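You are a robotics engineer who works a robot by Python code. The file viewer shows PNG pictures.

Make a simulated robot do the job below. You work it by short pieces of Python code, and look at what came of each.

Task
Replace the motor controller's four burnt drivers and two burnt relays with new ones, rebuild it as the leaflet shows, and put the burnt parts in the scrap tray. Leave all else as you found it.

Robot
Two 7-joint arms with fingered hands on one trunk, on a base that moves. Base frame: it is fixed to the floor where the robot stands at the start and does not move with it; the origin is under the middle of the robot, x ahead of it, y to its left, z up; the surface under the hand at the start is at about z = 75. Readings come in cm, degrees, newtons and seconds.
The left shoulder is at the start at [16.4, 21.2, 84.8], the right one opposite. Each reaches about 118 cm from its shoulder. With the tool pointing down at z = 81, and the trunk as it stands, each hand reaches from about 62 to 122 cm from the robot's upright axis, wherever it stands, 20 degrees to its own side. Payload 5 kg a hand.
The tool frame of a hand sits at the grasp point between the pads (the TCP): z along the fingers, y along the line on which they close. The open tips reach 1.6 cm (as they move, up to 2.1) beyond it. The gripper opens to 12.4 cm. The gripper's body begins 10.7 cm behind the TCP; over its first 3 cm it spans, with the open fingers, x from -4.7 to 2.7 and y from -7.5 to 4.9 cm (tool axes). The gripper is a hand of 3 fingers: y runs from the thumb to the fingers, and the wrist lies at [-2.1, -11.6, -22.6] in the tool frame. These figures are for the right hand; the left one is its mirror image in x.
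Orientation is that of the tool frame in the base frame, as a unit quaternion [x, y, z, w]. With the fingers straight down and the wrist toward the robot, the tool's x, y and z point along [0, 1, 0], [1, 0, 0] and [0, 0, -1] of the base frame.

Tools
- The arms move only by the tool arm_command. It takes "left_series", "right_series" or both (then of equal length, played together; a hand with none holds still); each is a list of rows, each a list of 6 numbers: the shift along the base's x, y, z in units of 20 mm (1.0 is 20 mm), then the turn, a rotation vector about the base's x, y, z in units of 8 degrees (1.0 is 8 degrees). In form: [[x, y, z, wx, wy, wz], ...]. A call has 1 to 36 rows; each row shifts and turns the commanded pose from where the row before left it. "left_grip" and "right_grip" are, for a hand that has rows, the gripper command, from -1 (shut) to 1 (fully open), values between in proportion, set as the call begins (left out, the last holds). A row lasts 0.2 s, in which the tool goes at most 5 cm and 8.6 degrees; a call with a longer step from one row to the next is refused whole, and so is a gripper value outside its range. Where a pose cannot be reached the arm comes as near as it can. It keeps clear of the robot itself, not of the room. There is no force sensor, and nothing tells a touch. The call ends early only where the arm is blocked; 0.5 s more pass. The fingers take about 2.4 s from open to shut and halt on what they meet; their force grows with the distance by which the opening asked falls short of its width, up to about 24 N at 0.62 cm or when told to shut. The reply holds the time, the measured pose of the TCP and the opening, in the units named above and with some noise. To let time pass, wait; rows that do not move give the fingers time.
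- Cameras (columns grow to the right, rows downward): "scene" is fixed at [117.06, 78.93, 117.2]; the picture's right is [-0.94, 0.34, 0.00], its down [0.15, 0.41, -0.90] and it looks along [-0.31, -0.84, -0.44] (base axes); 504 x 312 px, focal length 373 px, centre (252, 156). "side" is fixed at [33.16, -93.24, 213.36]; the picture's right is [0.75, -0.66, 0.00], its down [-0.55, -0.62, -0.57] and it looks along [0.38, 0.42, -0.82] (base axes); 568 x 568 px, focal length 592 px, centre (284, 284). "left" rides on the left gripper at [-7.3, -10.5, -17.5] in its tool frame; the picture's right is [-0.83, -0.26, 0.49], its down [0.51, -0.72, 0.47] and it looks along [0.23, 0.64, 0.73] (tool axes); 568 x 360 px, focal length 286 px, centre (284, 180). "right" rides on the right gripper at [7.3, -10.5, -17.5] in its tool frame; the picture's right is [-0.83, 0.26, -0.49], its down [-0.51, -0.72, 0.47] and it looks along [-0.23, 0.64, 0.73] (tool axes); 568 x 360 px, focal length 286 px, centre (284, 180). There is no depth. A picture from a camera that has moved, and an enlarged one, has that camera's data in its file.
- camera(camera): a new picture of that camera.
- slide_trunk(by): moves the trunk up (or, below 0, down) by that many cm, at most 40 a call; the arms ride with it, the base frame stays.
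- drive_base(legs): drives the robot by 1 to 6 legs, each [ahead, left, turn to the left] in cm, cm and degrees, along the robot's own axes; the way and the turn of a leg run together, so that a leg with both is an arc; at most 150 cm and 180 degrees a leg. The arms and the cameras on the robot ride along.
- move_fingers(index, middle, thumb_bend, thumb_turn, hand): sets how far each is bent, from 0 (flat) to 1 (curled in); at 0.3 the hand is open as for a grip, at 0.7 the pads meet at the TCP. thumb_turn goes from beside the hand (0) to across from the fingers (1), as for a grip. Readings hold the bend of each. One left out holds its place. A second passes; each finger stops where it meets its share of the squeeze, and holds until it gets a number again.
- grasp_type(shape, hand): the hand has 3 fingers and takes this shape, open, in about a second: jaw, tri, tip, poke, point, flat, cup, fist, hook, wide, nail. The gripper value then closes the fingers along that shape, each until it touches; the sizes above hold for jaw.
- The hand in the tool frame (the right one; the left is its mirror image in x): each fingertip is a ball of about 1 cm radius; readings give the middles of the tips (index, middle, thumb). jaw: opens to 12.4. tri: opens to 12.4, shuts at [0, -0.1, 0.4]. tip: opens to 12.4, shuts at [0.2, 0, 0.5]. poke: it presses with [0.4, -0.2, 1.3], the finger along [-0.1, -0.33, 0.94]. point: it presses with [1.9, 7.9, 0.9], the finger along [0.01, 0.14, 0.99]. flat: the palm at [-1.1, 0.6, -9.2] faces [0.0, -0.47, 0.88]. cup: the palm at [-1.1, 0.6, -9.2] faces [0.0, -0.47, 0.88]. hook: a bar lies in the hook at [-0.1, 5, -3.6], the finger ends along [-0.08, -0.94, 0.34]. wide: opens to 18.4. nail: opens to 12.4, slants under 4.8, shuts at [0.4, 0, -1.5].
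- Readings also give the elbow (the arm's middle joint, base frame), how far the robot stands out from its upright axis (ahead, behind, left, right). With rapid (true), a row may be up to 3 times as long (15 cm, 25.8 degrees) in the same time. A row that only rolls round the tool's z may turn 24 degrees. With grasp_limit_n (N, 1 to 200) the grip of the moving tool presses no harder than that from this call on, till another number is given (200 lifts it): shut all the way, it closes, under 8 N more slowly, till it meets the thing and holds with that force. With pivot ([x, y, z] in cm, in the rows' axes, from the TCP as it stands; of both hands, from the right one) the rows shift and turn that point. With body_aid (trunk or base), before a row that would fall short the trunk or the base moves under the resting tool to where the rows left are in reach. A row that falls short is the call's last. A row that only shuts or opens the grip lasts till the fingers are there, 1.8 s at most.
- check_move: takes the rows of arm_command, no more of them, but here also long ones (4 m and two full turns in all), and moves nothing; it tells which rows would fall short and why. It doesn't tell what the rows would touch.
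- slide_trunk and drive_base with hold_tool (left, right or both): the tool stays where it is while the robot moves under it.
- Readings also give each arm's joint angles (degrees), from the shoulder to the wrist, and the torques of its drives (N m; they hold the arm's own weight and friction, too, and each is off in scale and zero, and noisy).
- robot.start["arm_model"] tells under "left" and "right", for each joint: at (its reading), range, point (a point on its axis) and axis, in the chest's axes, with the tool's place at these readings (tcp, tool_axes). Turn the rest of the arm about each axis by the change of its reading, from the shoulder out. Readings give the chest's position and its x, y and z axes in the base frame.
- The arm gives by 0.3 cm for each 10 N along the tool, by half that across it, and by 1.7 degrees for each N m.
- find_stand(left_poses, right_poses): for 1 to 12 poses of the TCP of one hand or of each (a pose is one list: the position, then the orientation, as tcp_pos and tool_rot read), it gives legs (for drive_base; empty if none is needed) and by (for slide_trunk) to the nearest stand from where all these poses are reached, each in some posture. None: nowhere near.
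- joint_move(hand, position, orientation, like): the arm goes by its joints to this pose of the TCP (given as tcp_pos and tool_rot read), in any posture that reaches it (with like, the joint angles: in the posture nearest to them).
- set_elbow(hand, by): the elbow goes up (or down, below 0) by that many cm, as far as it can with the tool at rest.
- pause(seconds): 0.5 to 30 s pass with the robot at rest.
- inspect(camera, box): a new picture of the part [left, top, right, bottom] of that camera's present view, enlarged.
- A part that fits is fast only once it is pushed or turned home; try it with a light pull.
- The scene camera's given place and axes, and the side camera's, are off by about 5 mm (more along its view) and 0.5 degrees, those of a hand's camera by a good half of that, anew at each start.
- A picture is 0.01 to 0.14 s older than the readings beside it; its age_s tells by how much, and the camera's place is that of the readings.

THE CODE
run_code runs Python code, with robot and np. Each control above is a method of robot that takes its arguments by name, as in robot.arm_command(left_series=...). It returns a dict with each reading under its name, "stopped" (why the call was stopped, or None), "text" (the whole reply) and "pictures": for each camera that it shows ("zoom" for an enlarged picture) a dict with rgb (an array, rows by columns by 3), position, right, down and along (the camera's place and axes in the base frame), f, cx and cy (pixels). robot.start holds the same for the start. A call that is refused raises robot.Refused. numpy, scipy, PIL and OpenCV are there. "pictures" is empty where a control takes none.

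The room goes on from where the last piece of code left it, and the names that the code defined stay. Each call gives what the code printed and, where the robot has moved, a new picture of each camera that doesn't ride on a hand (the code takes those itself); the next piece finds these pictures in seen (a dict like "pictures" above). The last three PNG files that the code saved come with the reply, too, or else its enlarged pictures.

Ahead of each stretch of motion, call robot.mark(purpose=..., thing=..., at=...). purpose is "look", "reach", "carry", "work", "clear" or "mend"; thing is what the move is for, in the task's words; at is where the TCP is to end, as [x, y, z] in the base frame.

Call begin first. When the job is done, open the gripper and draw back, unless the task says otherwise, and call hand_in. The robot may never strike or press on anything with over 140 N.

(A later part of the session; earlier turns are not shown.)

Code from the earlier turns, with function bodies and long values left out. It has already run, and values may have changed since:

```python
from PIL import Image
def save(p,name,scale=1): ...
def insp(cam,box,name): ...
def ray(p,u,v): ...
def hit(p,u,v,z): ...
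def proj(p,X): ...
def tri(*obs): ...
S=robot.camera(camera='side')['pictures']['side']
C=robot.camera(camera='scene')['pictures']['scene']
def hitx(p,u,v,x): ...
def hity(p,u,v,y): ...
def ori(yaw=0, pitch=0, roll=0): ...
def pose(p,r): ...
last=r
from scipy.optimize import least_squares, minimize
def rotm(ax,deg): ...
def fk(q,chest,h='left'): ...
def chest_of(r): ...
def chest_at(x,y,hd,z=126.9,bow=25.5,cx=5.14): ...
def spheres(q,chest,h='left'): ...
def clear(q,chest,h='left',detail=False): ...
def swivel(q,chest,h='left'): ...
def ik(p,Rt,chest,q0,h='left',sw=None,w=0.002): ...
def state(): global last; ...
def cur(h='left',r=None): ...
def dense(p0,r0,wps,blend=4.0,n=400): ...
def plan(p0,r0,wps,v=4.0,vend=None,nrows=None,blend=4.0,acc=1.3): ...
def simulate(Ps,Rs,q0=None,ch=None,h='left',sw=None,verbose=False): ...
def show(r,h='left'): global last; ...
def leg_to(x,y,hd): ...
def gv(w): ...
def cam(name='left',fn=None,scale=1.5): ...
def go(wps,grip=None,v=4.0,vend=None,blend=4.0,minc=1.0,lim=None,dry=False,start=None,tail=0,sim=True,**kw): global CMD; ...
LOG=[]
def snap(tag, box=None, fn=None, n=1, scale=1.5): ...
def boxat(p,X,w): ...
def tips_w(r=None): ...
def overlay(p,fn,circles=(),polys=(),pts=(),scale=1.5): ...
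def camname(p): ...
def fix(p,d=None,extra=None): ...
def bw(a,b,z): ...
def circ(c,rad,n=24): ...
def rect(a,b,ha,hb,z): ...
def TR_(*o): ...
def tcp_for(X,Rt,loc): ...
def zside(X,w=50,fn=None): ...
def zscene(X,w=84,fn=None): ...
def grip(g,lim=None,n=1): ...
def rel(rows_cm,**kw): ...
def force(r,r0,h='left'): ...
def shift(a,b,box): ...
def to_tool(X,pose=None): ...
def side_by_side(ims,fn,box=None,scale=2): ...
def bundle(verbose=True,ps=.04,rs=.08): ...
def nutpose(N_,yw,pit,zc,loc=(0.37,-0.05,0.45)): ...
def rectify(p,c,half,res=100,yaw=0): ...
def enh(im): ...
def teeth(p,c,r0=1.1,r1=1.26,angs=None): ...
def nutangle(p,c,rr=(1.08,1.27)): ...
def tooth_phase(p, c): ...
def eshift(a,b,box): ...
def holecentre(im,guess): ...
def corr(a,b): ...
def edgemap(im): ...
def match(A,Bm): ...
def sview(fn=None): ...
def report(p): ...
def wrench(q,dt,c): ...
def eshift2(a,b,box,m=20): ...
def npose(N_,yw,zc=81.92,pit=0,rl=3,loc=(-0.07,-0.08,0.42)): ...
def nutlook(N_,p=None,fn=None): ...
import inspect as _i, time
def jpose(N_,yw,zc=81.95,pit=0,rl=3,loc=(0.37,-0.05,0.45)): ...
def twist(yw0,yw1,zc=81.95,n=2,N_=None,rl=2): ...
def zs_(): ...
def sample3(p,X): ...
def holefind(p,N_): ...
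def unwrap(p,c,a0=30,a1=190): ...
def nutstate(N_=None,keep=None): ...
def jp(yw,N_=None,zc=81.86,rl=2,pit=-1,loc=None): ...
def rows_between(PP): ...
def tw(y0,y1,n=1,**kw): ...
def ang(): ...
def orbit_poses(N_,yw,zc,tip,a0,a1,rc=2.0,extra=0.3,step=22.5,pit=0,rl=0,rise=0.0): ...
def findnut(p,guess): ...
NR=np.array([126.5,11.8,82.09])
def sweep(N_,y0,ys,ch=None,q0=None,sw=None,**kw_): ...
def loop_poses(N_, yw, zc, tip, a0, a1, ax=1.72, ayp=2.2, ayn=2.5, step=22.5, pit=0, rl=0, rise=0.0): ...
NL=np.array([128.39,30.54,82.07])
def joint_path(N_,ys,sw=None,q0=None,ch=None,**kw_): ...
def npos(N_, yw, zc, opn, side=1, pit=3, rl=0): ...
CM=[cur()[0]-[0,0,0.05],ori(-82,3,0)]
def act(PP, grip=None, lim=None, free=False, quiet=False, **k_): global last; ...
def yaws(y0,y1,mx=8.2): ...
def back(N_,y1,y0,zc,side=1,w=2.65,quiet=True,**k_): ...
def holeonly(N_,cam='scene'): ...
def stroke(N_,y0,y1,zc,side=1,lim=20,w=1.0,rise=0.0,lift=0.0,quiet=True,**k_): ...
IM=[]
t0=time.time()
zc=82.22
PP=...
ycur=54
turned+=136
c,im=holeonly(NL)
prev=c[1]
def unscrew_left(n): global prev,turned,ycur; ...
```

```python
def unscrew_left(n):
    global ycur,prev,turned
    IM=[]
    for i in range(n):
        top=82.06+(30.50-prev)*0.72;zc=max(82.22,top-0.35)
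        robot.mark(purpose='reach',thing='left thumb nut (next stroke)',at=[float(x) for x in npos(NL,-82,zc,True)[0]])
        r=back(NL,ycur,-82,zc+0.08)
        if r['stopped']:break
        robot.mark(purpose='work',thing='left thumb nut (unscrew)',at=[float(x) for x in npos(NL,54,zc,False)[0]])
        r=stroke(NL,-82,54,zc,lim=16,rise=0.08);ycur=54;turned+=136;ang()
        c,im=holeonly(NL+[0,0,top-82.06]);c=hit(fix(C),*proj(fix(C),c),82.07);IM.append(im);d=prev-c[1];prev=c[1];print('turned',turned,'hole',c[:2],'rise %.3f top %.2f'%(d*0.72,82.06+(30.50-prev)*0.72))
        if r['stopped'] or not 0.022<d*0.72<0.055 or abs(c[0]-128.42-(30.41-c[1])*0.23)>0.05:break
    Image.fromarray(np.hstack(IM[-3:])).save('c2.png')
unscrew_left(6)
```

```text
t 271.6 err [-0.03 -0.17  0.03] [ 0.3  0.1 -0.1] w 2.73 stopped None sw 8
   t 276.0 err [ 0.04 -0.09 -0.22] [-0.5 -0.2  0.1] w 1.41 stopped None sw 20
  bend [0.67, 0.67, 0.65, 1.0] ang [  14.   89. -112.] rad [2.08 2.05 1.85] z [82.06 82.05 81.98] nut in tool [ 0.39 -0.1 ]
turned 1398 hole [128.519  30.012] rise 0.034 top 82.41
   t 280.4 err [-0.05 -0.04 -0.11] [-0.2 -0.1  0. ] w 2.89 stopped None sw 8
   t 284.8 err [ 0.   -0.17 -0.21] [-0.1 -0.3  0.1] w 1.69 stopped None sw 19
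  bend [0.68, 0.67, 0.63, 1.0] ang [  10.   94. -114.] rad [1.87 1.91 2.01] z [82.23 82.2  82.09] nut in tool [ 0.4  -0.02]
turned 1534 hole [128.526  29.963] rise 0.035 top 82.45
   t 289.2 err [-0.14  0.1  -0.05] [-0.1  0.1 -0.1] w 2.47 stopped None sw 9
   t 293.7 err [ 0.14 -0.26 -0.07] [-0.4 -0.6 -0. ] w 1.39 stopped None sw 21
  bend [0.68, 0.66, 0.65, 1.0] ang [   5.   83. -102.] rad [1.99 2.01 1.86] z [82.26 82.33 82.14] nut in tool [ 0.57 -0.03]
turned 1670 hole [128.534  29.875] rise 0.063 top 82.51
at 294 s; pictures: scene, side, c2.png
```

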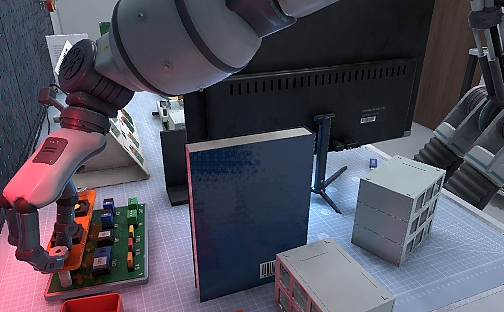

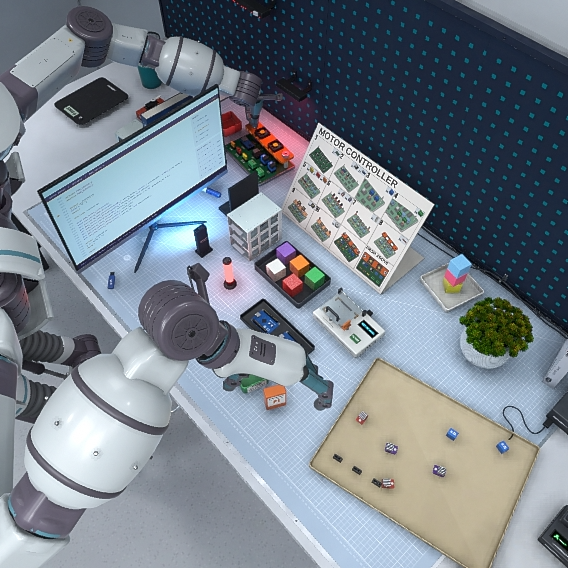

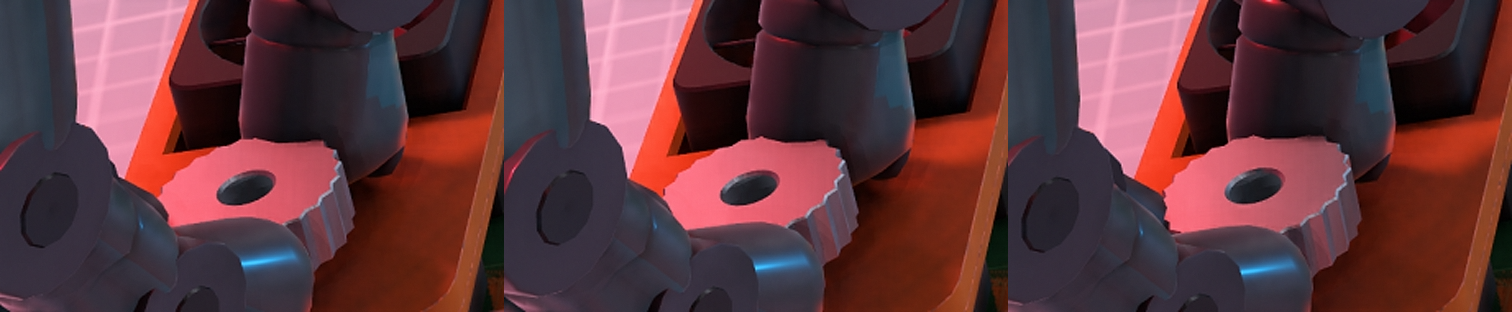

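```python
robot.mark(purpose='work',thing='left thumb nut (lift off)',at=[float(x) for x in CM[0]+[0,0,0.5]])
ra=last
r=act([(CM[0]+[0,0,0.2],CM[1]),(CM[0]+[0,0,0.45],CM[1])]);ang();print(force(r,ra).round(1))
c,im=holeonly(NL+[0,0,0.7]);c=hit(fix(C),*proj(fix(C),c),82.07);print(c,'top',82.06+(30.50-c[1])*0.72)
Image.fromarray(im).resize((1008,624),Image.LANCZOS).save('c2.png')
```

```text
t 294.5 stopped None | tcp [128.74  30.29  82.97] yaw 53.8 z [ 0.036  0.034 -0.999] | w 1.38 q [114.0, 49.3, -114.3, 74.7, 54.6, -74.8, 111.6] sw 21 [(4.2, 'lamp1', 'hand'), (6.4, 'monitor', 'fore15')]
   tips [[-0.86, 1.21, 0.38], [1.64, 1.84, 0.43], [-0.17, -1.82, 0.31]] tq [38.89, 5.31, 12.74, -4.87, -2.07, -1.83, 0.1] base [32.0, 5.92, -18.1] chest [36.47, 4.54, 126.5]
   t 294.5 err [ 0.03 -0.18 -0.21] [-0.4 -0.3 -0.3] w 1.38 stopped None sw 21
  bend [0.7, 0.65, 0.65, 1.0] ang [   7.   87. -108.] rad [1.79 2.22 1.9 ] z [82.66 82.62 82.57] nut in tool [ 0.44 -0.05]
[0.7 0.  0.4]
[128.484  29.756  82.07 ] top 82.5954072064151
at 294 s; pictures: scene, side, c2.png
```

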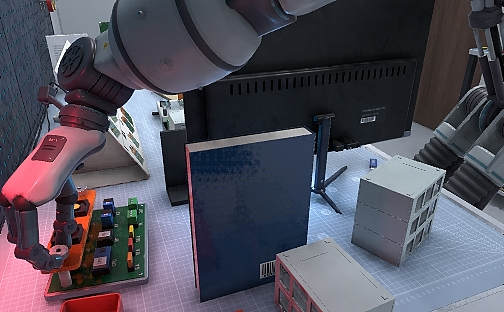

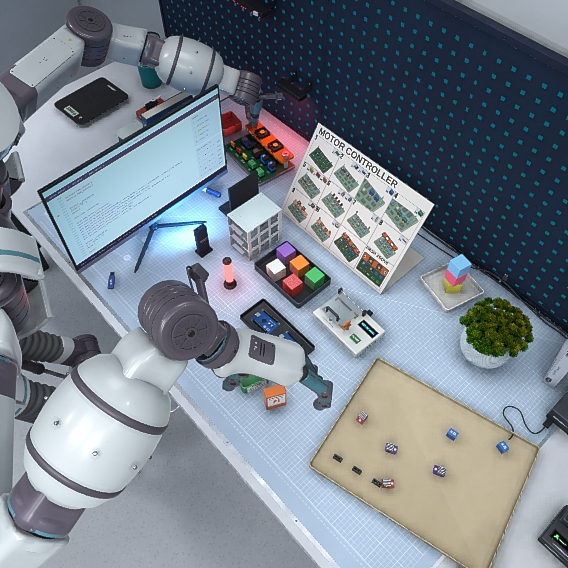

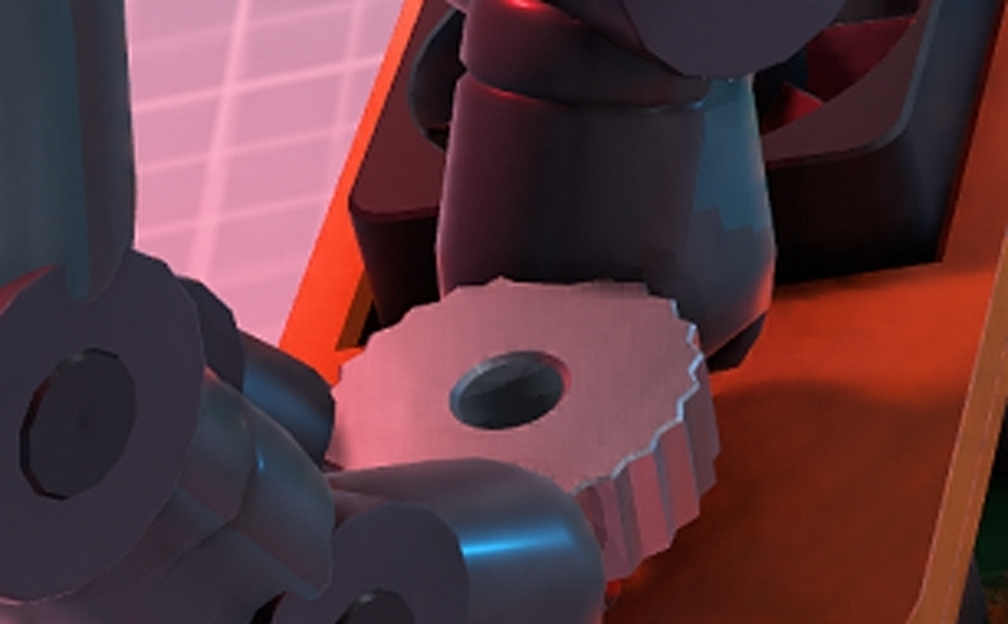

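```python
ps=zside(np.array([124,58,75.]),130,'s.png')
Image.fromarray(rectify(fix(S),[122,56,75.],24,18)).save('r1.png')
Image.fromarray(rectify(fix(ps),[122,56,75.],24,18)).save('r2.png')
```

```text
at 294 s; pictures: s.png, r1.png, r2.png
```

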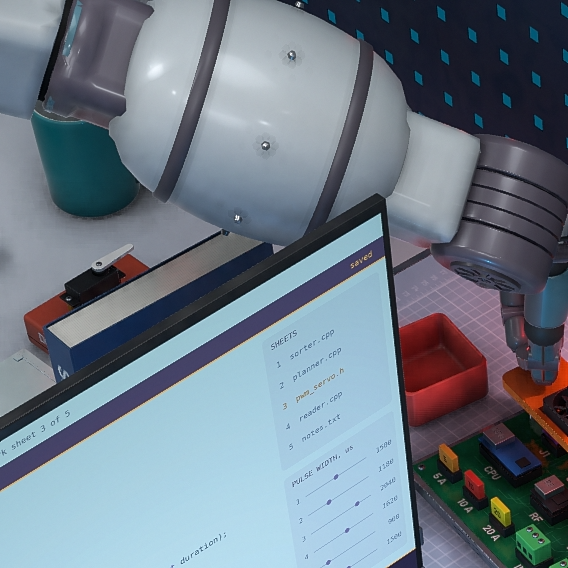

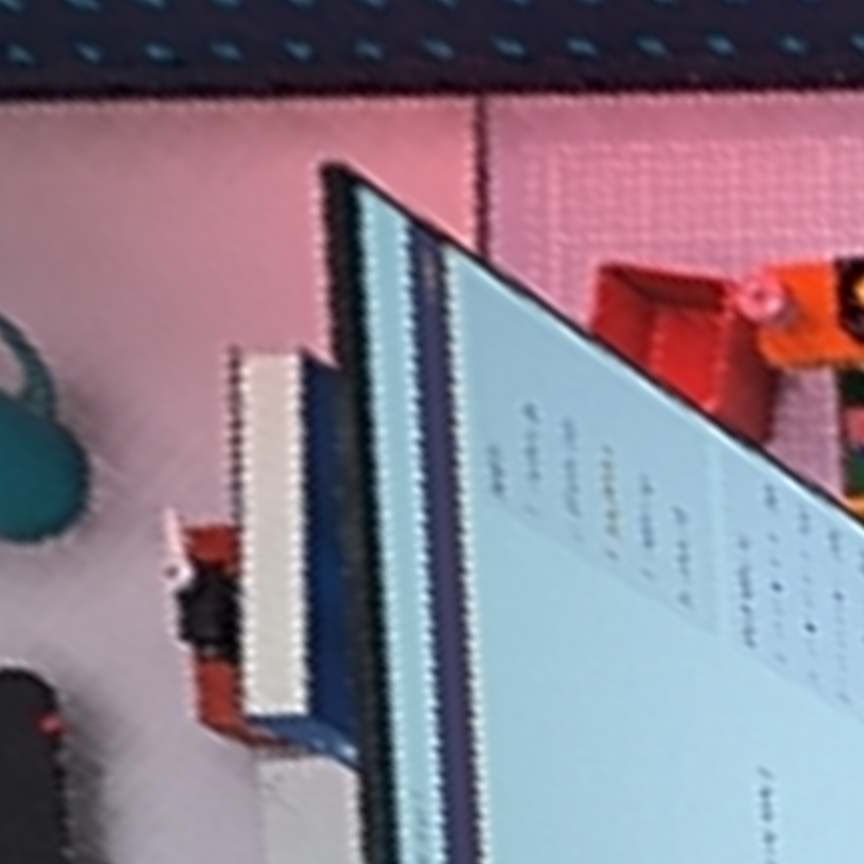

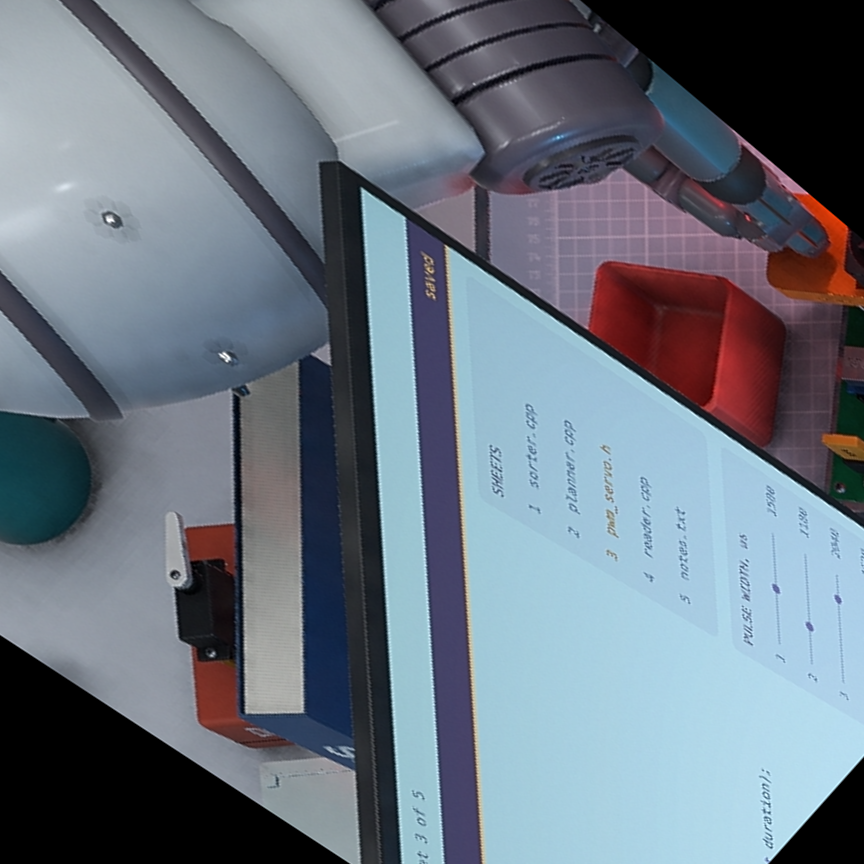

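```python
pL=snap('full',fn='l.png')
Image.fromarray(rectify(fix(pL),[124,54,75.],20,20)).save('r1.png')
best=[]
for i,p in enumerate(LOG):
    if p['rgb'].shape[1]==568 and p['f']<300:
        u,v=proj(fix(p),[124,58,75]);d=(np.array([124,58,75])-p['position'])@p['along']
        if d>0 and 0<u<568 and 0<v<360:best.append((i,p['tag'],np.round(p['position']),round(u),round(v)))
print(best)
```

```text
[(41, 'F0', array([115.,  22., 102.]), 152, 343), (45, 'F3', array([115.,  22., 102.]), 151, 353), (73, 'full', array([115.,  22., 100.]), 123, 358), (75, 'full', array([117.,  20., 100.]), 131, 309), (77, 'full', array([125.,  17.,  99.]), 199, 179), (81, 'full', array([118.,  21., 100.]), 137, 298), (82, 'full', array([118.,  22., 104.]), 160, 311), (83, 'full', array([118.,  22., 104.]), 160, 311), (85, 'full', array([118.,  22., 104.]), 160, 311), (86, 'full', array([124.,  18., 100.]), 149, 261), (91, 'full', array([128.,  17., 100.]), 171, 213)]
at 294 s; pictures: l.png, r1.png
```

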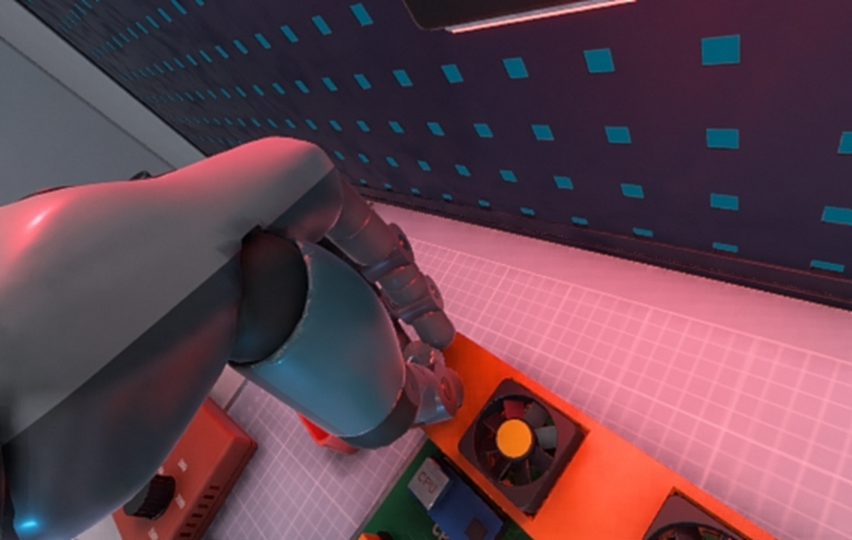

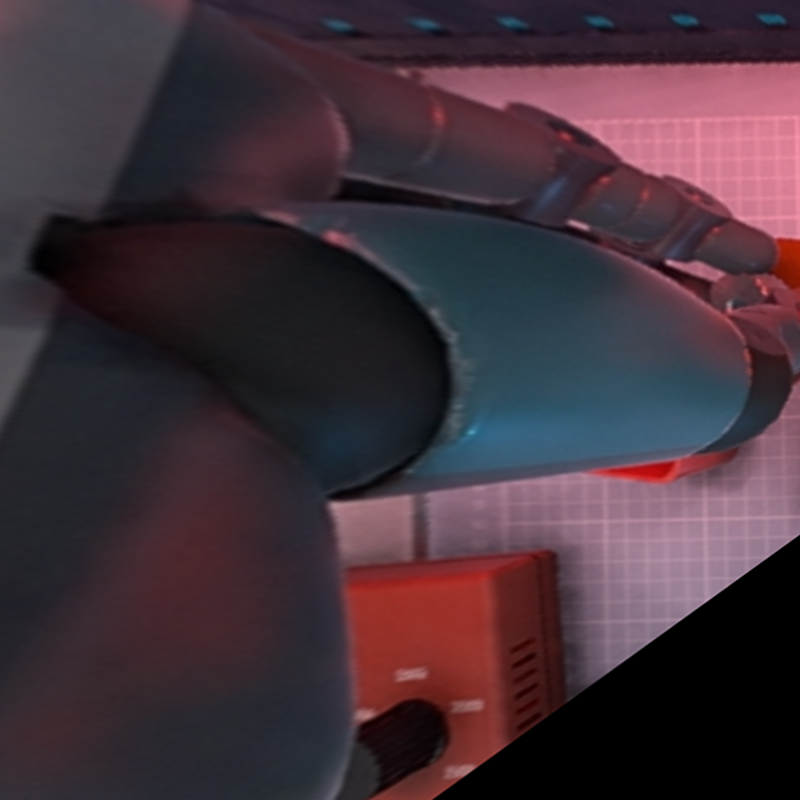

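```python
def gp(N_,yw,zc,pit=3,rl=0,loc=(0.38,-0.05,0.42)):return jpose(N_,yw,zc=zc,pit=pit,rl=rl,loc=loc)
robot.mark(purpose='reach',thing='left thumb nut',at=[float(x) for x in gp(NL,36,82.12)[0]])
r=act([gp(NL,53.7,82.7),gp(NL,53.4,82.68),gp(NL,48,82.5),gp(NL,41,82.25),gp(NL,36,82.12)],grip=gv(2.65),free=True);ang()
def topz():
    c,im=holeonly(NL+[0,0,0.6]);c=hit(fix(C),*proj(fix(C),c),82.07);print('   top %.3f lateral %.3f'%(82.06+(30.50-c[1])*0.72,c[0]-128.42-(30.41-c[1])*0.23));return im
IM=[topz()];ra=last
r=act([gp(NL,36,82.12)]*3,grip=gv(1.0),lim=8);ang();IM.append(topz());print(force(r,ra).round(1))
robot.mark(purpose='work',thing='left thumb nut (lift off)',at=[float(x) for x in gp(NL,52,82.6)[0]])
r=act([gp(NL,41,82.2),gp(NL,47,82.38),gp(NL,52,82.6)]);ang();IM.append(topz());print(force(r,ra).round(1))
Image.fromarray(np.hstack(IM)).save('c2.png')
```

```text
t 296.0 stopped None | tcp [128.57  30.34  82.57] yaw 35.8 z [ 0.04   0.026 -0.999] | w 2.83 q [114.6, 53.8, -115.6, 79.6, 49.8, -63.5, 99.7] sw 21 [(4.5, 'lamp1', 'hand'), (6.0, 'book', 'fore15')]
   tips [[-0.72, 2.29, 0.49], [1.51, 2.29, 0.37], [-0.14, -2.33, 0.3]] tq [34.18, 1.02, 12.32, -0.65, -0.73, -0.59, -0.09] base [32.0, 5.92, -18.1] chest [36.42, 4.61, 126.63]
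   t 296.0 err [-0.07  0.09  0.03] [-0.2  0.1 -0.2] w 2.83 stopped None sw 21
  bend [0.62, 0.61, 0.61, 1.0] ang [  13.   64. -134.] rad [2.54 2.64 2.32] z [82.19 82.31 82.16] nut in tool [ 0.27 -0.05]
   top 82.963 lateral 0.202
t 297.1 stopped None | tcp [128.61  30.33  82.51] yaw 35.8 z [ 0.038  0.026 -0.999] | w 1.97 q [114.5, 53.8, -115.6, 79.6, 49.9, -63.3, 99.6] sw 21 [(4.6, 'lamp1', 'hand'), (6.0, 'book', 'fore15')]
   tips [[-0.82, 1.4, 0.28], [1.5, 1.99, 0.38], [-0.15, -1.68, 0.31]] tq [35.84, 0.74, 14.18, -3.09, -1.29, -0.21, 0.17] base [31.99, 5.92, -18.1] chest [36.32, 4.53, 126.67]
   t 297.1 err [-0.03  0.08 -0.03] [-0.3  0.3 -0.2] w 1.97 stopped None sw 21
  bend [0.69, 0.63, 0.64, 1.0] ang [  -2.   66. -129.] rad [1.85 2.38 1.67] z [82.3  82.22 82.12] nut in tool [ 0.3  -0.08]
   top 82.690 lateral 0.383
[4.4 0.2 0.1]
t 298.4 stopped None | tcp [128.48  30.59  82.84] yaw 51.9 z [ 0.03   0.045 -0.999] | w 1.59 q [113.9, 49.8, -114.5, 75.3, 54.1, -74.0, 110.1] sw 21 [(4.4, 'lamp1', 'hand'), (6.5, 'monitor', 'fore9')]
   tips [[-0.92, 1.53, 0.39], [1.48, 2.01, 0.55], [0.06, -1.76, 0.35]] tq [39.16, 0.32, 14.46, -2.39, -1.21, -0.46, 0.34] base [32.0, 5.92, -18.1] chest [36.45, 4.5, 126.66]
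   t 298.4 err [-0.23  0.26 -0.18] [ 0.2  0.1 -0.1] w 1.59 stopped None sw 21
  bend [0.67, 0.63, 0.66, 1.0] ang [  22.   86. -129.] rad [1.9  2.57 1.64] z [82.53 82.4  82.4 ] nut in tool [ 0.04 -0.14]
   top 82.943 lateral 0.126
[ 1.5 -0.5  4.6]
at 298 s; pictures: scene, side, c2.png
```

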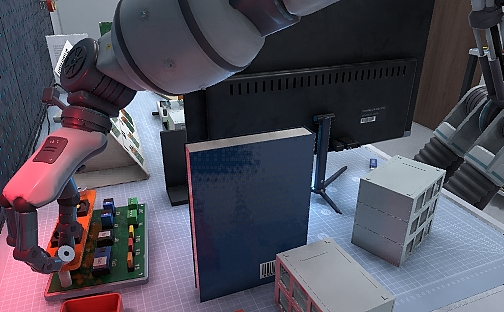

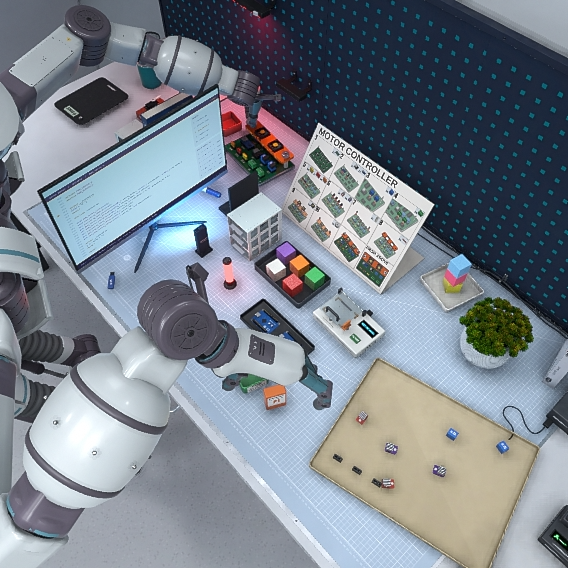

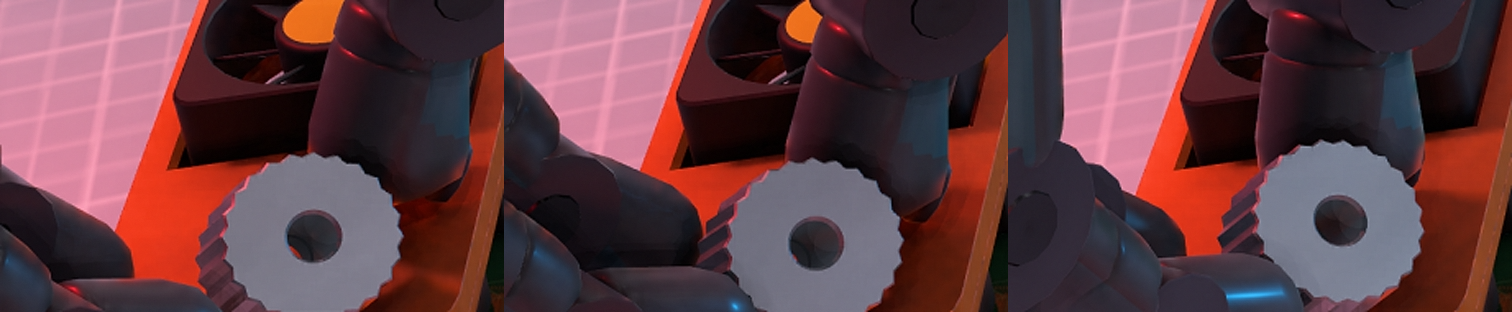

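```python
X=NL+[0,0.3,0.3]
pc=zscene(X,60,'c.png');ps=zside(X,36,'s.png');pf=snap('full');pn=snap('N',boxat(pf,X,120),'n.png')
```

```text
at 298 s; pictures: c.png, s.png, n.png
```

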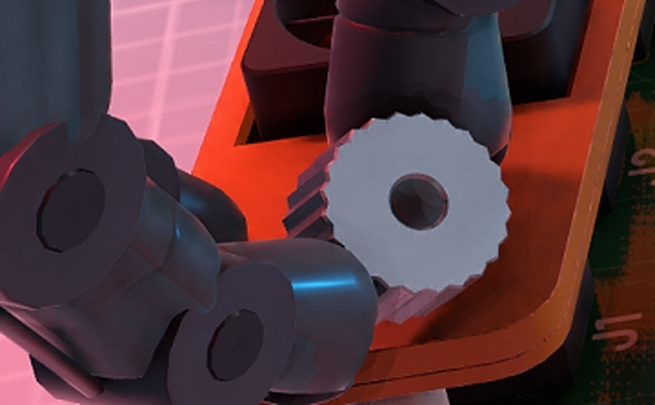

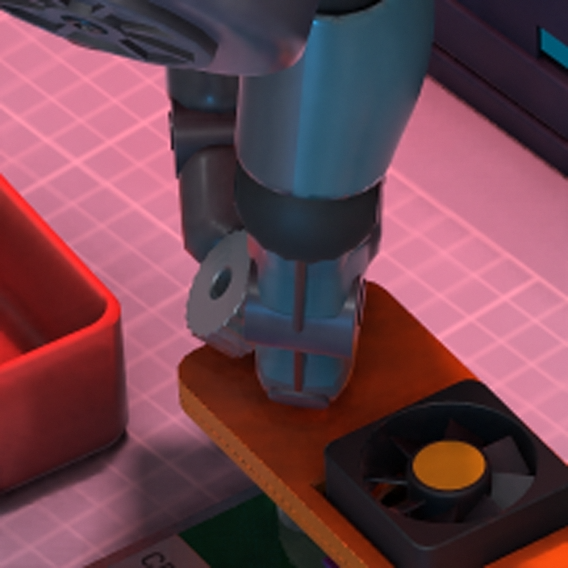

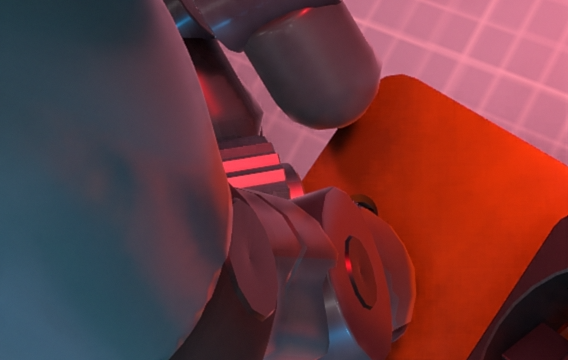

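```python
Xc,e=TR_((pc,418/1.3,201/1.3),(ps,220,284));print(Xc,e)
# fit normal: rim points of the top face
rc=np.array([(328,195),(338,152),(372,120),(415,113),(462,127),(497,163),(510,210),(497,255),(462,283),(420,291),(375,278),(342,243)])/1.3
rs=np.array([(238,231),(215,250),(196,283),(188,312),(199,338),(220,328),(240,298),(248,262)])
def cres(x):
    c=x[:3];n=np.array([np.sin(x[3])*np.cos(x[4]),np.sin(x[3])*np.sin(x[4]),np.cos(x[3])]);o=[]
    for p,pts,w in ((fix(pc),rc,1),(fix(ps),rs,0.5)):
        for u,v in pts:
            O,d=ray(p,u,v);t=((c-O)@n)/(d@n);o.append(w*(np.linalg.norm(O+d*t-c)-1.2))
    o+=list((c-Xc)*2);return o
s=least_squares(cres,[*Xc,1.0,2.2]);print(s.x[:3],np.degrees(s.x[3:]),np.round(s.fun,2))
nn=np.array([np.sin(s.x[3])*np.cos(s.x[4]),np.sin(s.x[3])*np.sin(s.x[4]),np.cos(s.x[3])]);cc=s.x[:3]-nn*0.5
print('rim centre',cc,'lowest',cc[2]-1.22*np.sin(s.x[3])-0.5*np.cos(s.x[3]))
for nm,t in zip(('index','middle','thumb'),tips_w()):
    d=t-cc;print(nm,t.round(2),'axial %.2f radial %.2f'%(d@nn,np.linalg.norm(d-nn*(d@nn))))
p0,R0c=cur();print('in tool',R0c.inv().apply(cc-p0),R0c.inv().apply(nn))
```

```text
[127.232  31.513  82.591] [0.0, 0.0]
[127.218  31.507  82.583] [ 53.525 145.186] [-0.    0.01  0.   -0.04 -0.03 -0.    0.02  0.02 -0.02 -0.03 -0.02 -0.02 -0.01 -0.04 -0.02  0.01 -0.01  0.    0.01 -0.06 -0.03 -0.01 -0.02]
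rim centre [127.548  31.278  82.286] lowest 81.00755525197347
index [130.16  31.24  82.53] axial -1.59 radial 2.08
middle [128.57  33.11  82.4 ] axial 0.24 radial 2.08
thumb [127.36  29.26  82.4 ] axial -0.74 radial 1.89
in tool [ 1.156 -0.063  0.556] [ 0.805 -0.014 -0.593]
at 298 s; pictures: none, as the robot has not moved
```

```python
def goc(wps,grip=None,v=4.0,vend=None,blend=4.0,minc=1.0,lim=None,dry=False,tail=0,free=True,quiet=True,sim=True,sw=None,**k_):
    rows,Ps,Rs=plan(CM[0],CM[1],wps,v=v,vend=vend,blend=blend)
    if sim:
        q,c,e=simulate(Ps,Rs,sw=sw);print('plan',len(rows),'rows; min clearance',c,'ik err',e,'q end',q.round(0))
        if c[0][0]<minc or e>0.3:
            if dry:return None
            raise RuntimeError('clearance/ik')
    if dry:return rows
    PP=[(Ps[i],Rs[i]) for i in range(1,len(Ps))];PP+=[PP[-1]]*tail
    while len(PP)>36:
        act(PP[:30],grip=grip,lim=lim,quiet=True,**k_);PP=PP[30:];grip=lim=None
        if last['stopped']:return last
    return act(PP,grip=grip,lim=lim,free=free,quiet=quiet,**k_)
Rt=ori(35,3,0);pP=tcp_for([127.0,49.8,76.55],Rt,(0.4,0,0.42))
robot.mark(purpose='carry',thing='left thumb nut (park on the desk)',at=[float(x) for x in pP-[0,0,0.25]])
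W=[(CM[0]+[0,0.5,3.5],CM[1]),(np.array([128,40,87.]),ori(45,3,0)),(pP+[0,0,6],Rt),(pP+[0,0,0.6],Rt)]
goc(W,v=2.5,vend=0.5,blend=3,minc=1.5,quiet=False)
X=cur()[0]+cur()[1].apply([1.16,0,0.56]);pc=zscene(X,84,'c.png');pf=snap('full',fn='l.png');ps=zside(X,50,'s.png')
```

```text
plan 13 rows; min clearance ((0.7, 'book', 'wrist'), 13, 0.0) ik err 0.0 q end [ 111.   65. -118.   74.   49.  -48.   91.]
Traceback (most recent call last):
  File "code134", line 17, in <module>
    goc(W,v=2.5,vend=0.5,blend=3,minc=1.5,quiet=False)
    ~~~^^^^^^^^^^^^^^^^^^^^^^^^^^^^^^^^^^^^^^^^^^^^^^^
  File "code134", line 7, in goc
    raise RuntimeError('clearance/ik')
RuntimeError: clearance/ik
at 298 s; pictures: none, as the robot has not moved
```

```python
Rt=ori(0,3,0);pP=tcp_for([127.0,49.8,76.55],Rt,(0.4,0,0.42))
W=[(CM[0]+[0,0.5,3.5],CM[1]),(np.array([128,40,88.]),ori(28,3,0)),(pP+[0,0,6.5],Rt),(pP+[0,0,0.6],Rt)]
goc(W,v=2.8,vend=0.5,blend=3,minc=1.5,quiet=False)
X=cur()[0]+cur()[1].apply([1.16,0,0.56]);pc=zscene(X,84,'c.png');pf=snap('full',fn='l.png');ps=zside(X,50,'s.png')
```

```text
plan 15 rows; min clearance ((2.5, 'book', 'cam'), 12, 0.0) ik err 0.0 q end [ 112.   69. -120.   71.   70.  -22.   42.]
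t 301.8 stopped None | tcp [126.89  49.55  77.23] yaw 0.3 z [ 0.047 -0.001 -0.999] | w 1.57 q [110.3, 69.0, -119.0, 70.4, 70.1, -22.1, 42.3] sw 28 [(2.7, 'book', 'cam'), (7.1, 'desk', 'hand')]
   tips [[-0.77, 1.48, 0.44], [1.48, 2.01, 0.55], [0.06, -1.76, 0.35]] tq [28.25, 3.14, 14.67, -1.81, -0.22, 0.9, 0.18] base [32.0, 5.92, -18.1] chest [36.46, 4.69, 126.75]
   t 301.8 err [-0.09  0.15 -0.34] [-0.1  0.3  0.3] w 1.57 stopped None sw 28
at 302 s; pictures: scene, side, c.png, l.png, s.png
```

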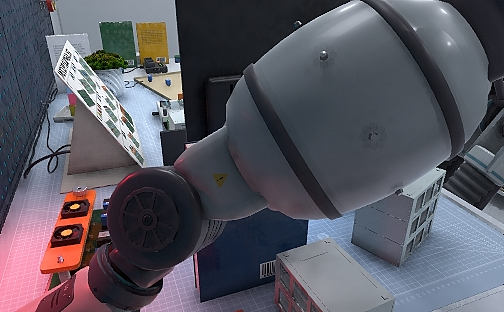

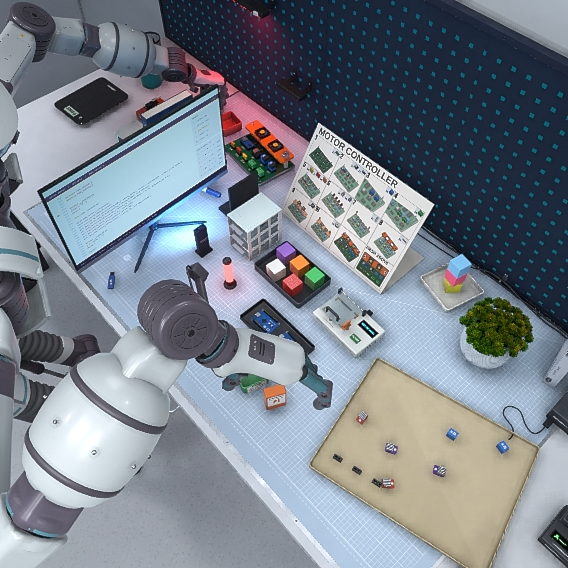

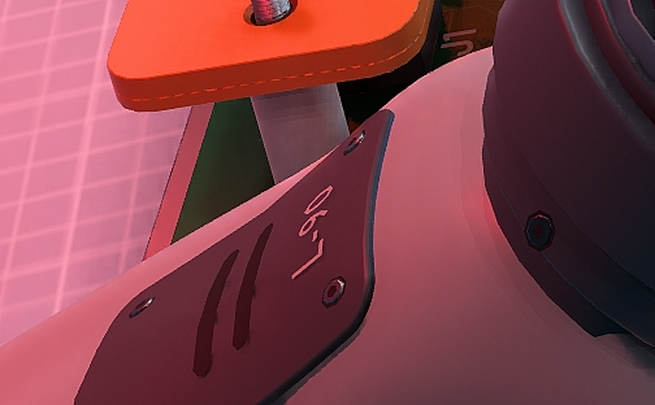

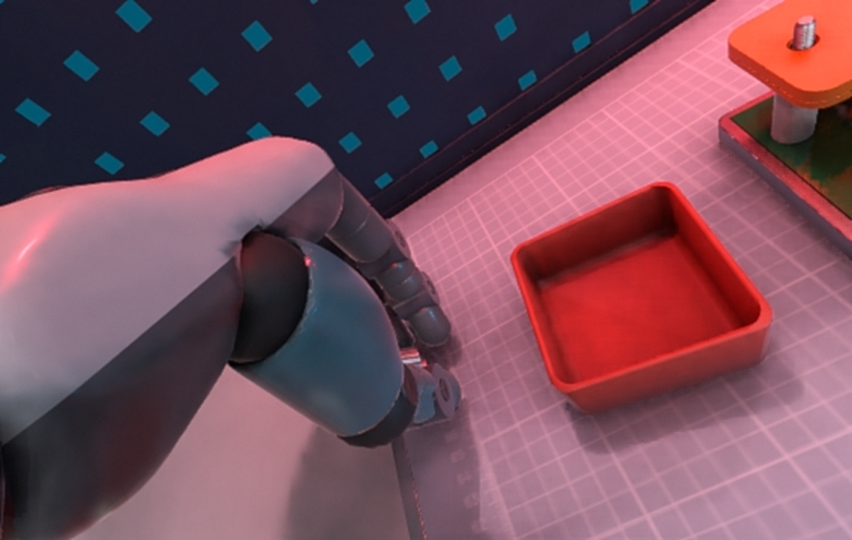

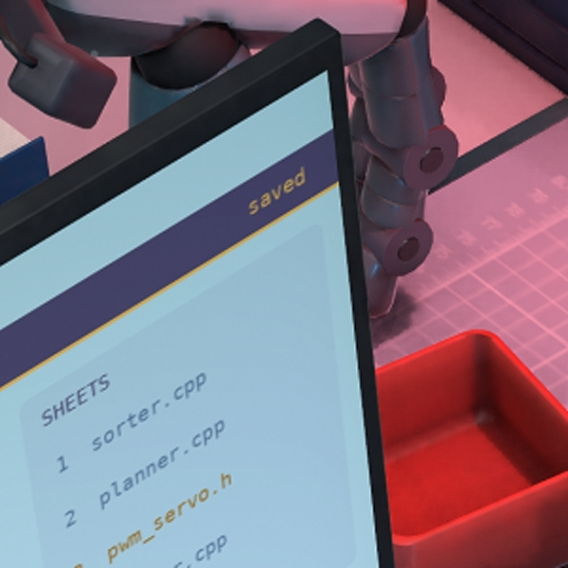

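```python
p=CM[0].copy();z0=cur()[0][2];dz=76.72-z0
r=act([(p+[0,0,dz*0.6],Rt),(p+[0,0,dz],Rt)]);print(tips_w().round(2))
pf=snap('full');pn=snap('N',boxat(pf,X,120),'n.png')
robot.mark(purpose='clear',thing='left thumb nut',at=[float(x) for x in p+[0,0,5]])
p=CM[0].copy()
r=act([(p+[0,0,0.01*i],Rt) for i in range(1,5)]+[(p+[0,0,z],Rt) for z in (0.5,1.5,3,4.5,5.2)],grip=gv(4.2),free=True)
pf=snap('full',fn='l.png')
```

```text
t 302.6 stopped None | tcp [126.84  49.44  76.69] yaw 0.3 z [ 0.047 -0.001 -0.999] | w 1.59 q [111.4, 68.5, -121.3, 70.1, 70.3, -21.1, 43.1] sw 30 [(2.6, 'book', 'cam'), (6.5, 'desk', 'hand')]
   tips [[-0.77, 1.48, 0.44], [1.48, 2.01, 0.55], [0.06, -1.76, 0.35]] tq [28.79, 2.51, 13.32, -2.54, -0.07, 0.9, 0.2] base [32.0, 5.92, -18.1] chest [36.41, 4.46, 126.61]
   t 302.6 err [-0.11 -0.01 -0.25] [-0.1  0.3  0.3] w 1.59 stopped None sw 30
[[128.34  48.68  76.32]
 [128.87  50.93  76.23]
 [125.1   49.49  76.26]]
t 306.1 stopped None | tcp [126.84  49.5   82.02] yaw -0.1 z [ 0.047  0.001 -0.999] | w 4.08 q [115.4, 71.8, -118.7, 74.0, 71.6, -26.5, 38.7] sw 24 [(2.6, 'book', 'cam'), (8.2, 'wall', 'hand')]
   tips [[-0.83, 2.97, 0.5], [1.46, 3.07, 0.49], [0.02, -3.16, 0.41]] tq [27.98, 0.34, 15.77, -1.55, -0.06, 0.95, 0.03] base [32.0, 5.92, -18.1] chest [36.4, 4.47, 126.61]
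   t 306.1 err [-0.11  0.05 -0.12] [ 0.1  0.3 -0.1] w 4.08 stopped None sw 24
at 306 s; pictures: scene, side, n.png, l.png
```

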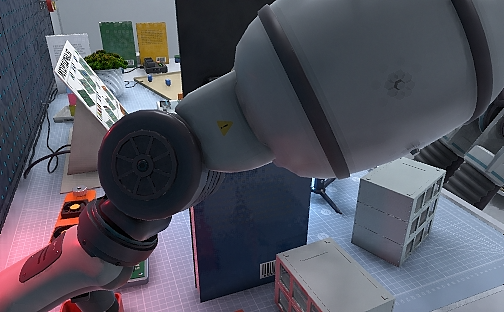

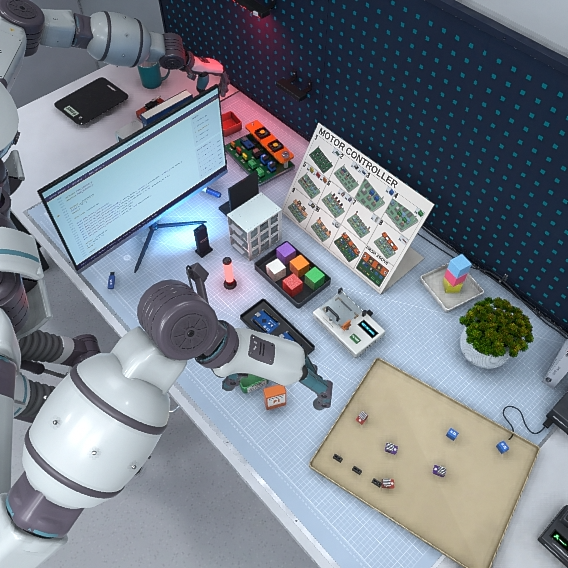

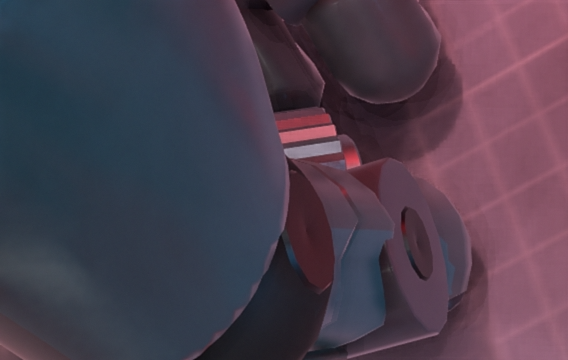

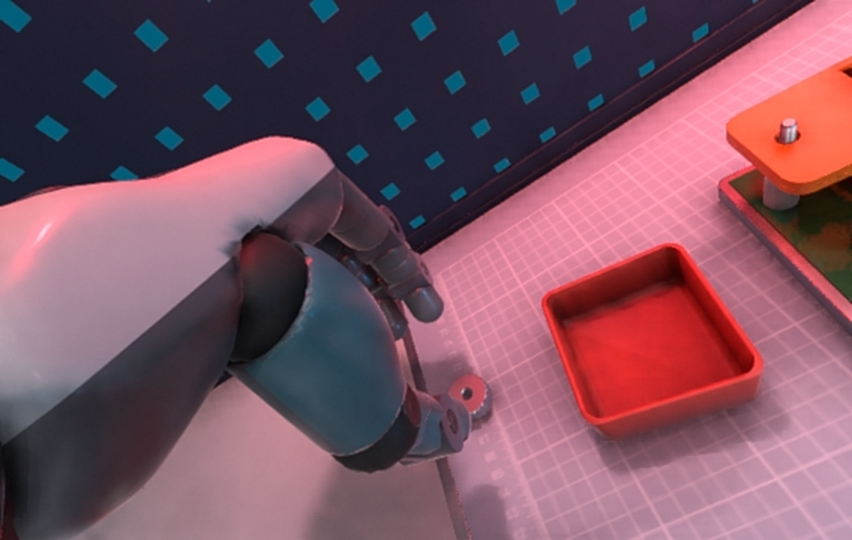

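```python
g=hit(fix(pf),467/1.5,393/1.5,76.34);pn=snap('N',boxat(pf,g,95),'n.png');P1,_=holefind(fix(pn),g);print('parked nut 1',P1)
pp=snap('post',boxat(pf,[128.4,30.55,81],95),'p.png');pp2=zside(np.array([128.4,30.55,81]),24,'s.png')
```

```text
parked nut 1 [127.049  49.918  76.34 ]
at 306 s; pictures: n.png, p.png, s.png
```

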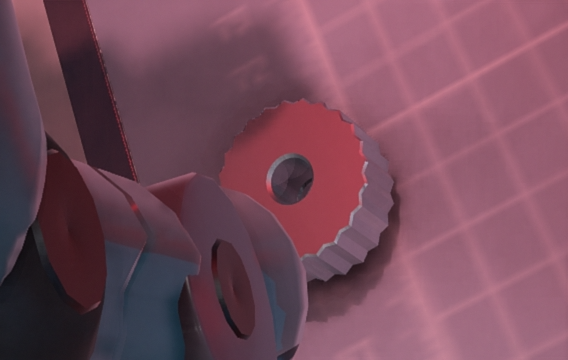

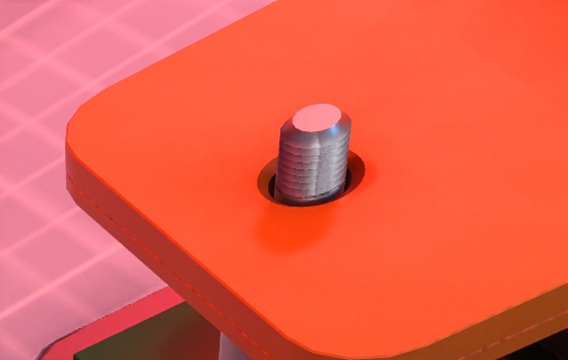

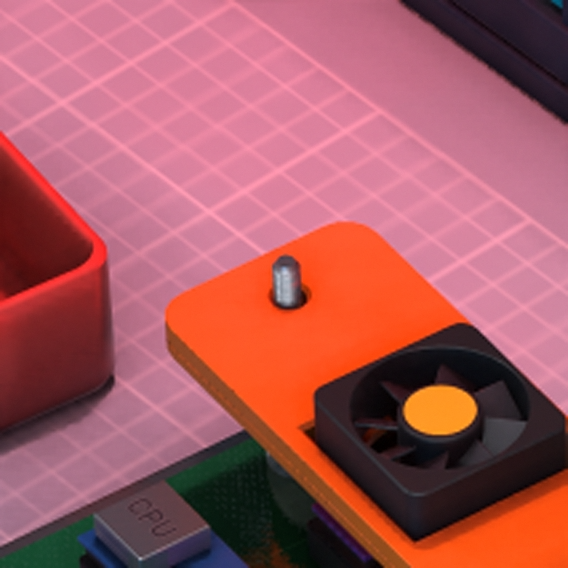

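```python
print(TR_((pp,316,118),(pp2,287,260)),TR_((pp,311,172),(pp2,289,296)))
# room at the right nut for several trunk heights, stances and elbow heights
def yawrange(N_,ch,sw,ys,minc=2.0,**k_):
    q=np.array([112,50,-113,77,88,-25,9.]);res={}
    for seq in ([y for y in ys if y>=-40],[y for y in ys if y<-40][::-1]):
        q=np.array([112,50,-113,77,88,-25,9.])
        for y in seq:
            p,Rt=gp(N_,y,82.2,**k_);q,e=ik(p,Rt,ch,q,'left',sw=sw);res[y]=(clear(q,ch,'left',True)[0],e)
            if res[y][0][0]<minc or e>0.2:break
    ok=[y for y in res if res[y][0][0]>=minc and res[y][1]<=0.2]
    lo,hi=min(res),max(res)
    return (min(ok),max(ok),res[lo][0],round(res[lo][1],1),res[hi][0]) if ok else None
ys=list(range(-130,71,5));t0=time.time()
for st in ((32,5.9,-18.1),(32,12,-18),(32,18,-18),(32,18,-25),(32,25,-25)):
  for z in (126.8,136):
    for sw in (0,15,30):
        print(st,z,sw,yawrange(NR,chest_at(*st,z=z),sw,ys))
print(time.time()-t0)
```

```text
(array([128.481,  30.525,  81.62 ]), [0.01, 0.01]) (array([128.481,  30.483,  80.74 ]), [0.04, 0.04])
(32, 5.9, -18.1) 126.8 0 (-95, -25, (1.6, 'lamp1', 'hand'), 0.0, (1.7, 'monitor', 'fore5'))
(32, 5.9, -18.1) 126.8 15 (-95, -25, (1.6, 'lamp1', 'hand'), 0.0, (1.8, 'monitor', 'fore5'))
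(32, 5.9, -18.1) 126.8 30 (-95, -25, (1.6, 'lamp1', 'hand'), 0.0, (1.7, 'monitor', 'fore5'))
(32, 5.9, -18.1) 136 0 (-95, -25, (1.6, 'lamp1', 'hand'), 0.0, (1.5, 'monitor', 'fore5'))
(32, 5.9, -18.1) 136 15 (-95, -25, (1.6, 'lamp1', 'hand'), 0.0, (1.6, 'monitor', 'fore5'))
(32, 5.9, -18.1) 136 30 (-95, -25, (1.6, 'lamp1', 'hand'), 0.0, (1.7, 'monitor', 'fore5'))
(32, 12, -18) 126.8 0 (-95, -20, (1.6, 'lamp1', 'hand'), 0.0, (1.1, 'monitor', 'fore5'))
(32, 12, -18) 126.8 15 (-95, -20, (1.6, 'lamp1', 'hand'), 0.0, (1.2, 'monitor', 'fore5'))
(32, 12, -18) 126.8 30 (-95, -20, (1.6, 'lamp1', 'hand'), 0.0, (1.1, 'monitor', 'fore5'))
(32, 12, -18) 136 0 (-95, -25, (1.6, 'lamp1', 'hand'), 0.0, (1.8, 'monitor', 'fore5'))
(32, 12, -18) 136 15 (-95, -25, (1.6, 'lamp1', 'hand'), 0.0, (1.9, 'monitor', 'fore5'))
(32, 12, -18) 136 30 (-95, -25, (1.6, 'lamp1', 'hand'), 0.0, (1.9, 'monitor', 'fore5'))
(32, 18, -18) 126.8 0 (-95, -20, (1.6, 'lamp1', 'hand'), 0.0, (1.4, 'monitor', 'fore5'))
(32, 18, -18) 126.8 15 (-95, -20, (1.6, 'lamp1', 'hand'), 0.0, (1.4, 'monitor', 'fore5'))
(32, 18, -18) 126.8 30 (-95, -20, (1.6, 'lamp1', 'hand'), 0.0, (1.4, 'monitor', 'fore5'))
(32, 18, -18) 136 0 (-95, -20, (1.6, 'lamp1', 'hand'), 0.0, (1.1, 'monitor', 'fore5'))
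(32, 18, -18) 136 15 (-95, -20, (1.6, 'lamp1', 'hand'), 0.0, (1.3, 'monitor', 'fore5'))
(32, 18, -18) 136 30 (-95, -20, (1.6, 'lamp1', 'hand'), 0.0, (1.3, 'monitor', 'fore5'))
(32, 18, -25) 126.8 0 (-95, -20, (1.6, 'lamp1', 'hand'), 0.0, (1.5, 'monitor', 'fore5'))
(32, 18, -25) 126.8 15 (-95, -20, (1.6, 'lamp1', 'hand'), 0.0, (1.6, 'monitor', 'fore5'))
(32, 18, -25) 126.8 30 (-95, -20, (1.6, 'lamp1', 'hand'), 0.0, (1.5, 'monitor', 'fore5'))
(32, 18, -25) 136 0 (-95, -20, (1.6, 'lamp1', 'hand'), 0.0, (1.3, 'monitor', 'fore5'))
(32, 18, -25) 136 15 (-95, -20, (1.6, 'lamp1', 'hand'), 0.0, (1.5, 'monitor', 'fore5'))
(32, 18, -25) 136 30 (-95, -20, (1.6, 'lamp1', 'hand'), 0.0, (1.5, 'monitor', 'fore5'))
(32, 25, -25) 126.8 0 (-95, -20, (1.6, 'lamp1', 'hand'), 0.0, (1.7, 'monitor', 'wrist'))
(32, 25, -25) 126.8 15 (-95, -20, (1.6, 'lamp1', 'hand'), 0.0, (1.7, 'monitor', 'wrist'))
(32, 25, -25) 126.8 30 (-95, -20, (1.6, 'lamp1', 'hand'), 0.0, (1.7, 'monitor', 'fore5'))
(32, 25, -25) 136 0 (-95, -20, (1.6, 'lamp1', 'hand'), 0.0, (1.6, 'monitor', 'fore5'))
(32, 25, -25) 136 15 (-95, -20, (1.6, 'lamp1', 'hand'), 0.0, (1.7, 'monitor', 'fore5'))
(32, 25, -25) 136 30 (-95, -20, (1.6, 'lamp1', 'hand'), 0.0, (1.6, 'monitor', 'fore5'))
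29.003222703933716
at 306 s; pictures: none, as the robot has not moved
```

```python
NR=np.array([126.46,11.8,82.09])
p,Rt=gp(NR,-92,82.05,loc=(0.2,-0.08,0.42))
robot.mark(purpose='reach',thing='right thumb nut',at=[float(x) for x in p])
W=[(np.array([127.5,46,88.5]),ori(-5,3,0)),(np.array([127.5,30,89.]),ori(-35,3,0)),(np.array([126.3,17,87.5]),ori(-72,3,0)),(p+[0,0,2.6],Rt)]
goc(W,grip=gv(2.9),v=4.0,vend=0.6,blend=4,minc=1.5,quiet=False)
pf=snap('full',fn='l.png');pn=snap('N',boxat(pf,NR,95),'n.png');print(holefind(fix(pn),NR)[0])
z=zside(NR,30);print('side',holefind(fix(z),NR)[0]);z=zscene(NR,50,'c.png');print('scene',holefind(fix(z),NR)[0])
```

```text
plan 16 rows; min clearance ((2.5, 'lamp1', 'hand'), 8, 0.0) ik err 0.0 q end [103.  43. -91.  51. 129. -64. -79.]
t 309.9 stopped None | tcp [126.24  11.87  85.05] yaw -91.8 z [ 0.001 -0.06  -0.998] | w 2.98 q [102.8, 42.7, -91.7, 51.3, 130.2, -62.9, -79.7] sw 6 [(3.5, 'lamp1', 'hand'), (6.0, 'book', 'fore19')]
   tips [[-0.81, 2.37, 0.52], [1.55, 2.39, 0.48], [-0.04, -2.57, 0.22]] tq [43.37, 4.14, 13.45, 1.47, 1.27, 0.05, 0.18] base [32.0, 5.92, -18.1] chest [36.48, 4.67, 126.78]
   t 309.9 err [-0.02  0.12 -0.02] [-0.4 -0.2  0.2] w 2.98 stopped None sw 6
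[126.452  11.888  82.09 ]
side [126.495  11.796  82.09 ]
scene [126.556  12.177  82.09 ]
at 310 s; pictures: scene, side, l.png, n.png, c.png
```

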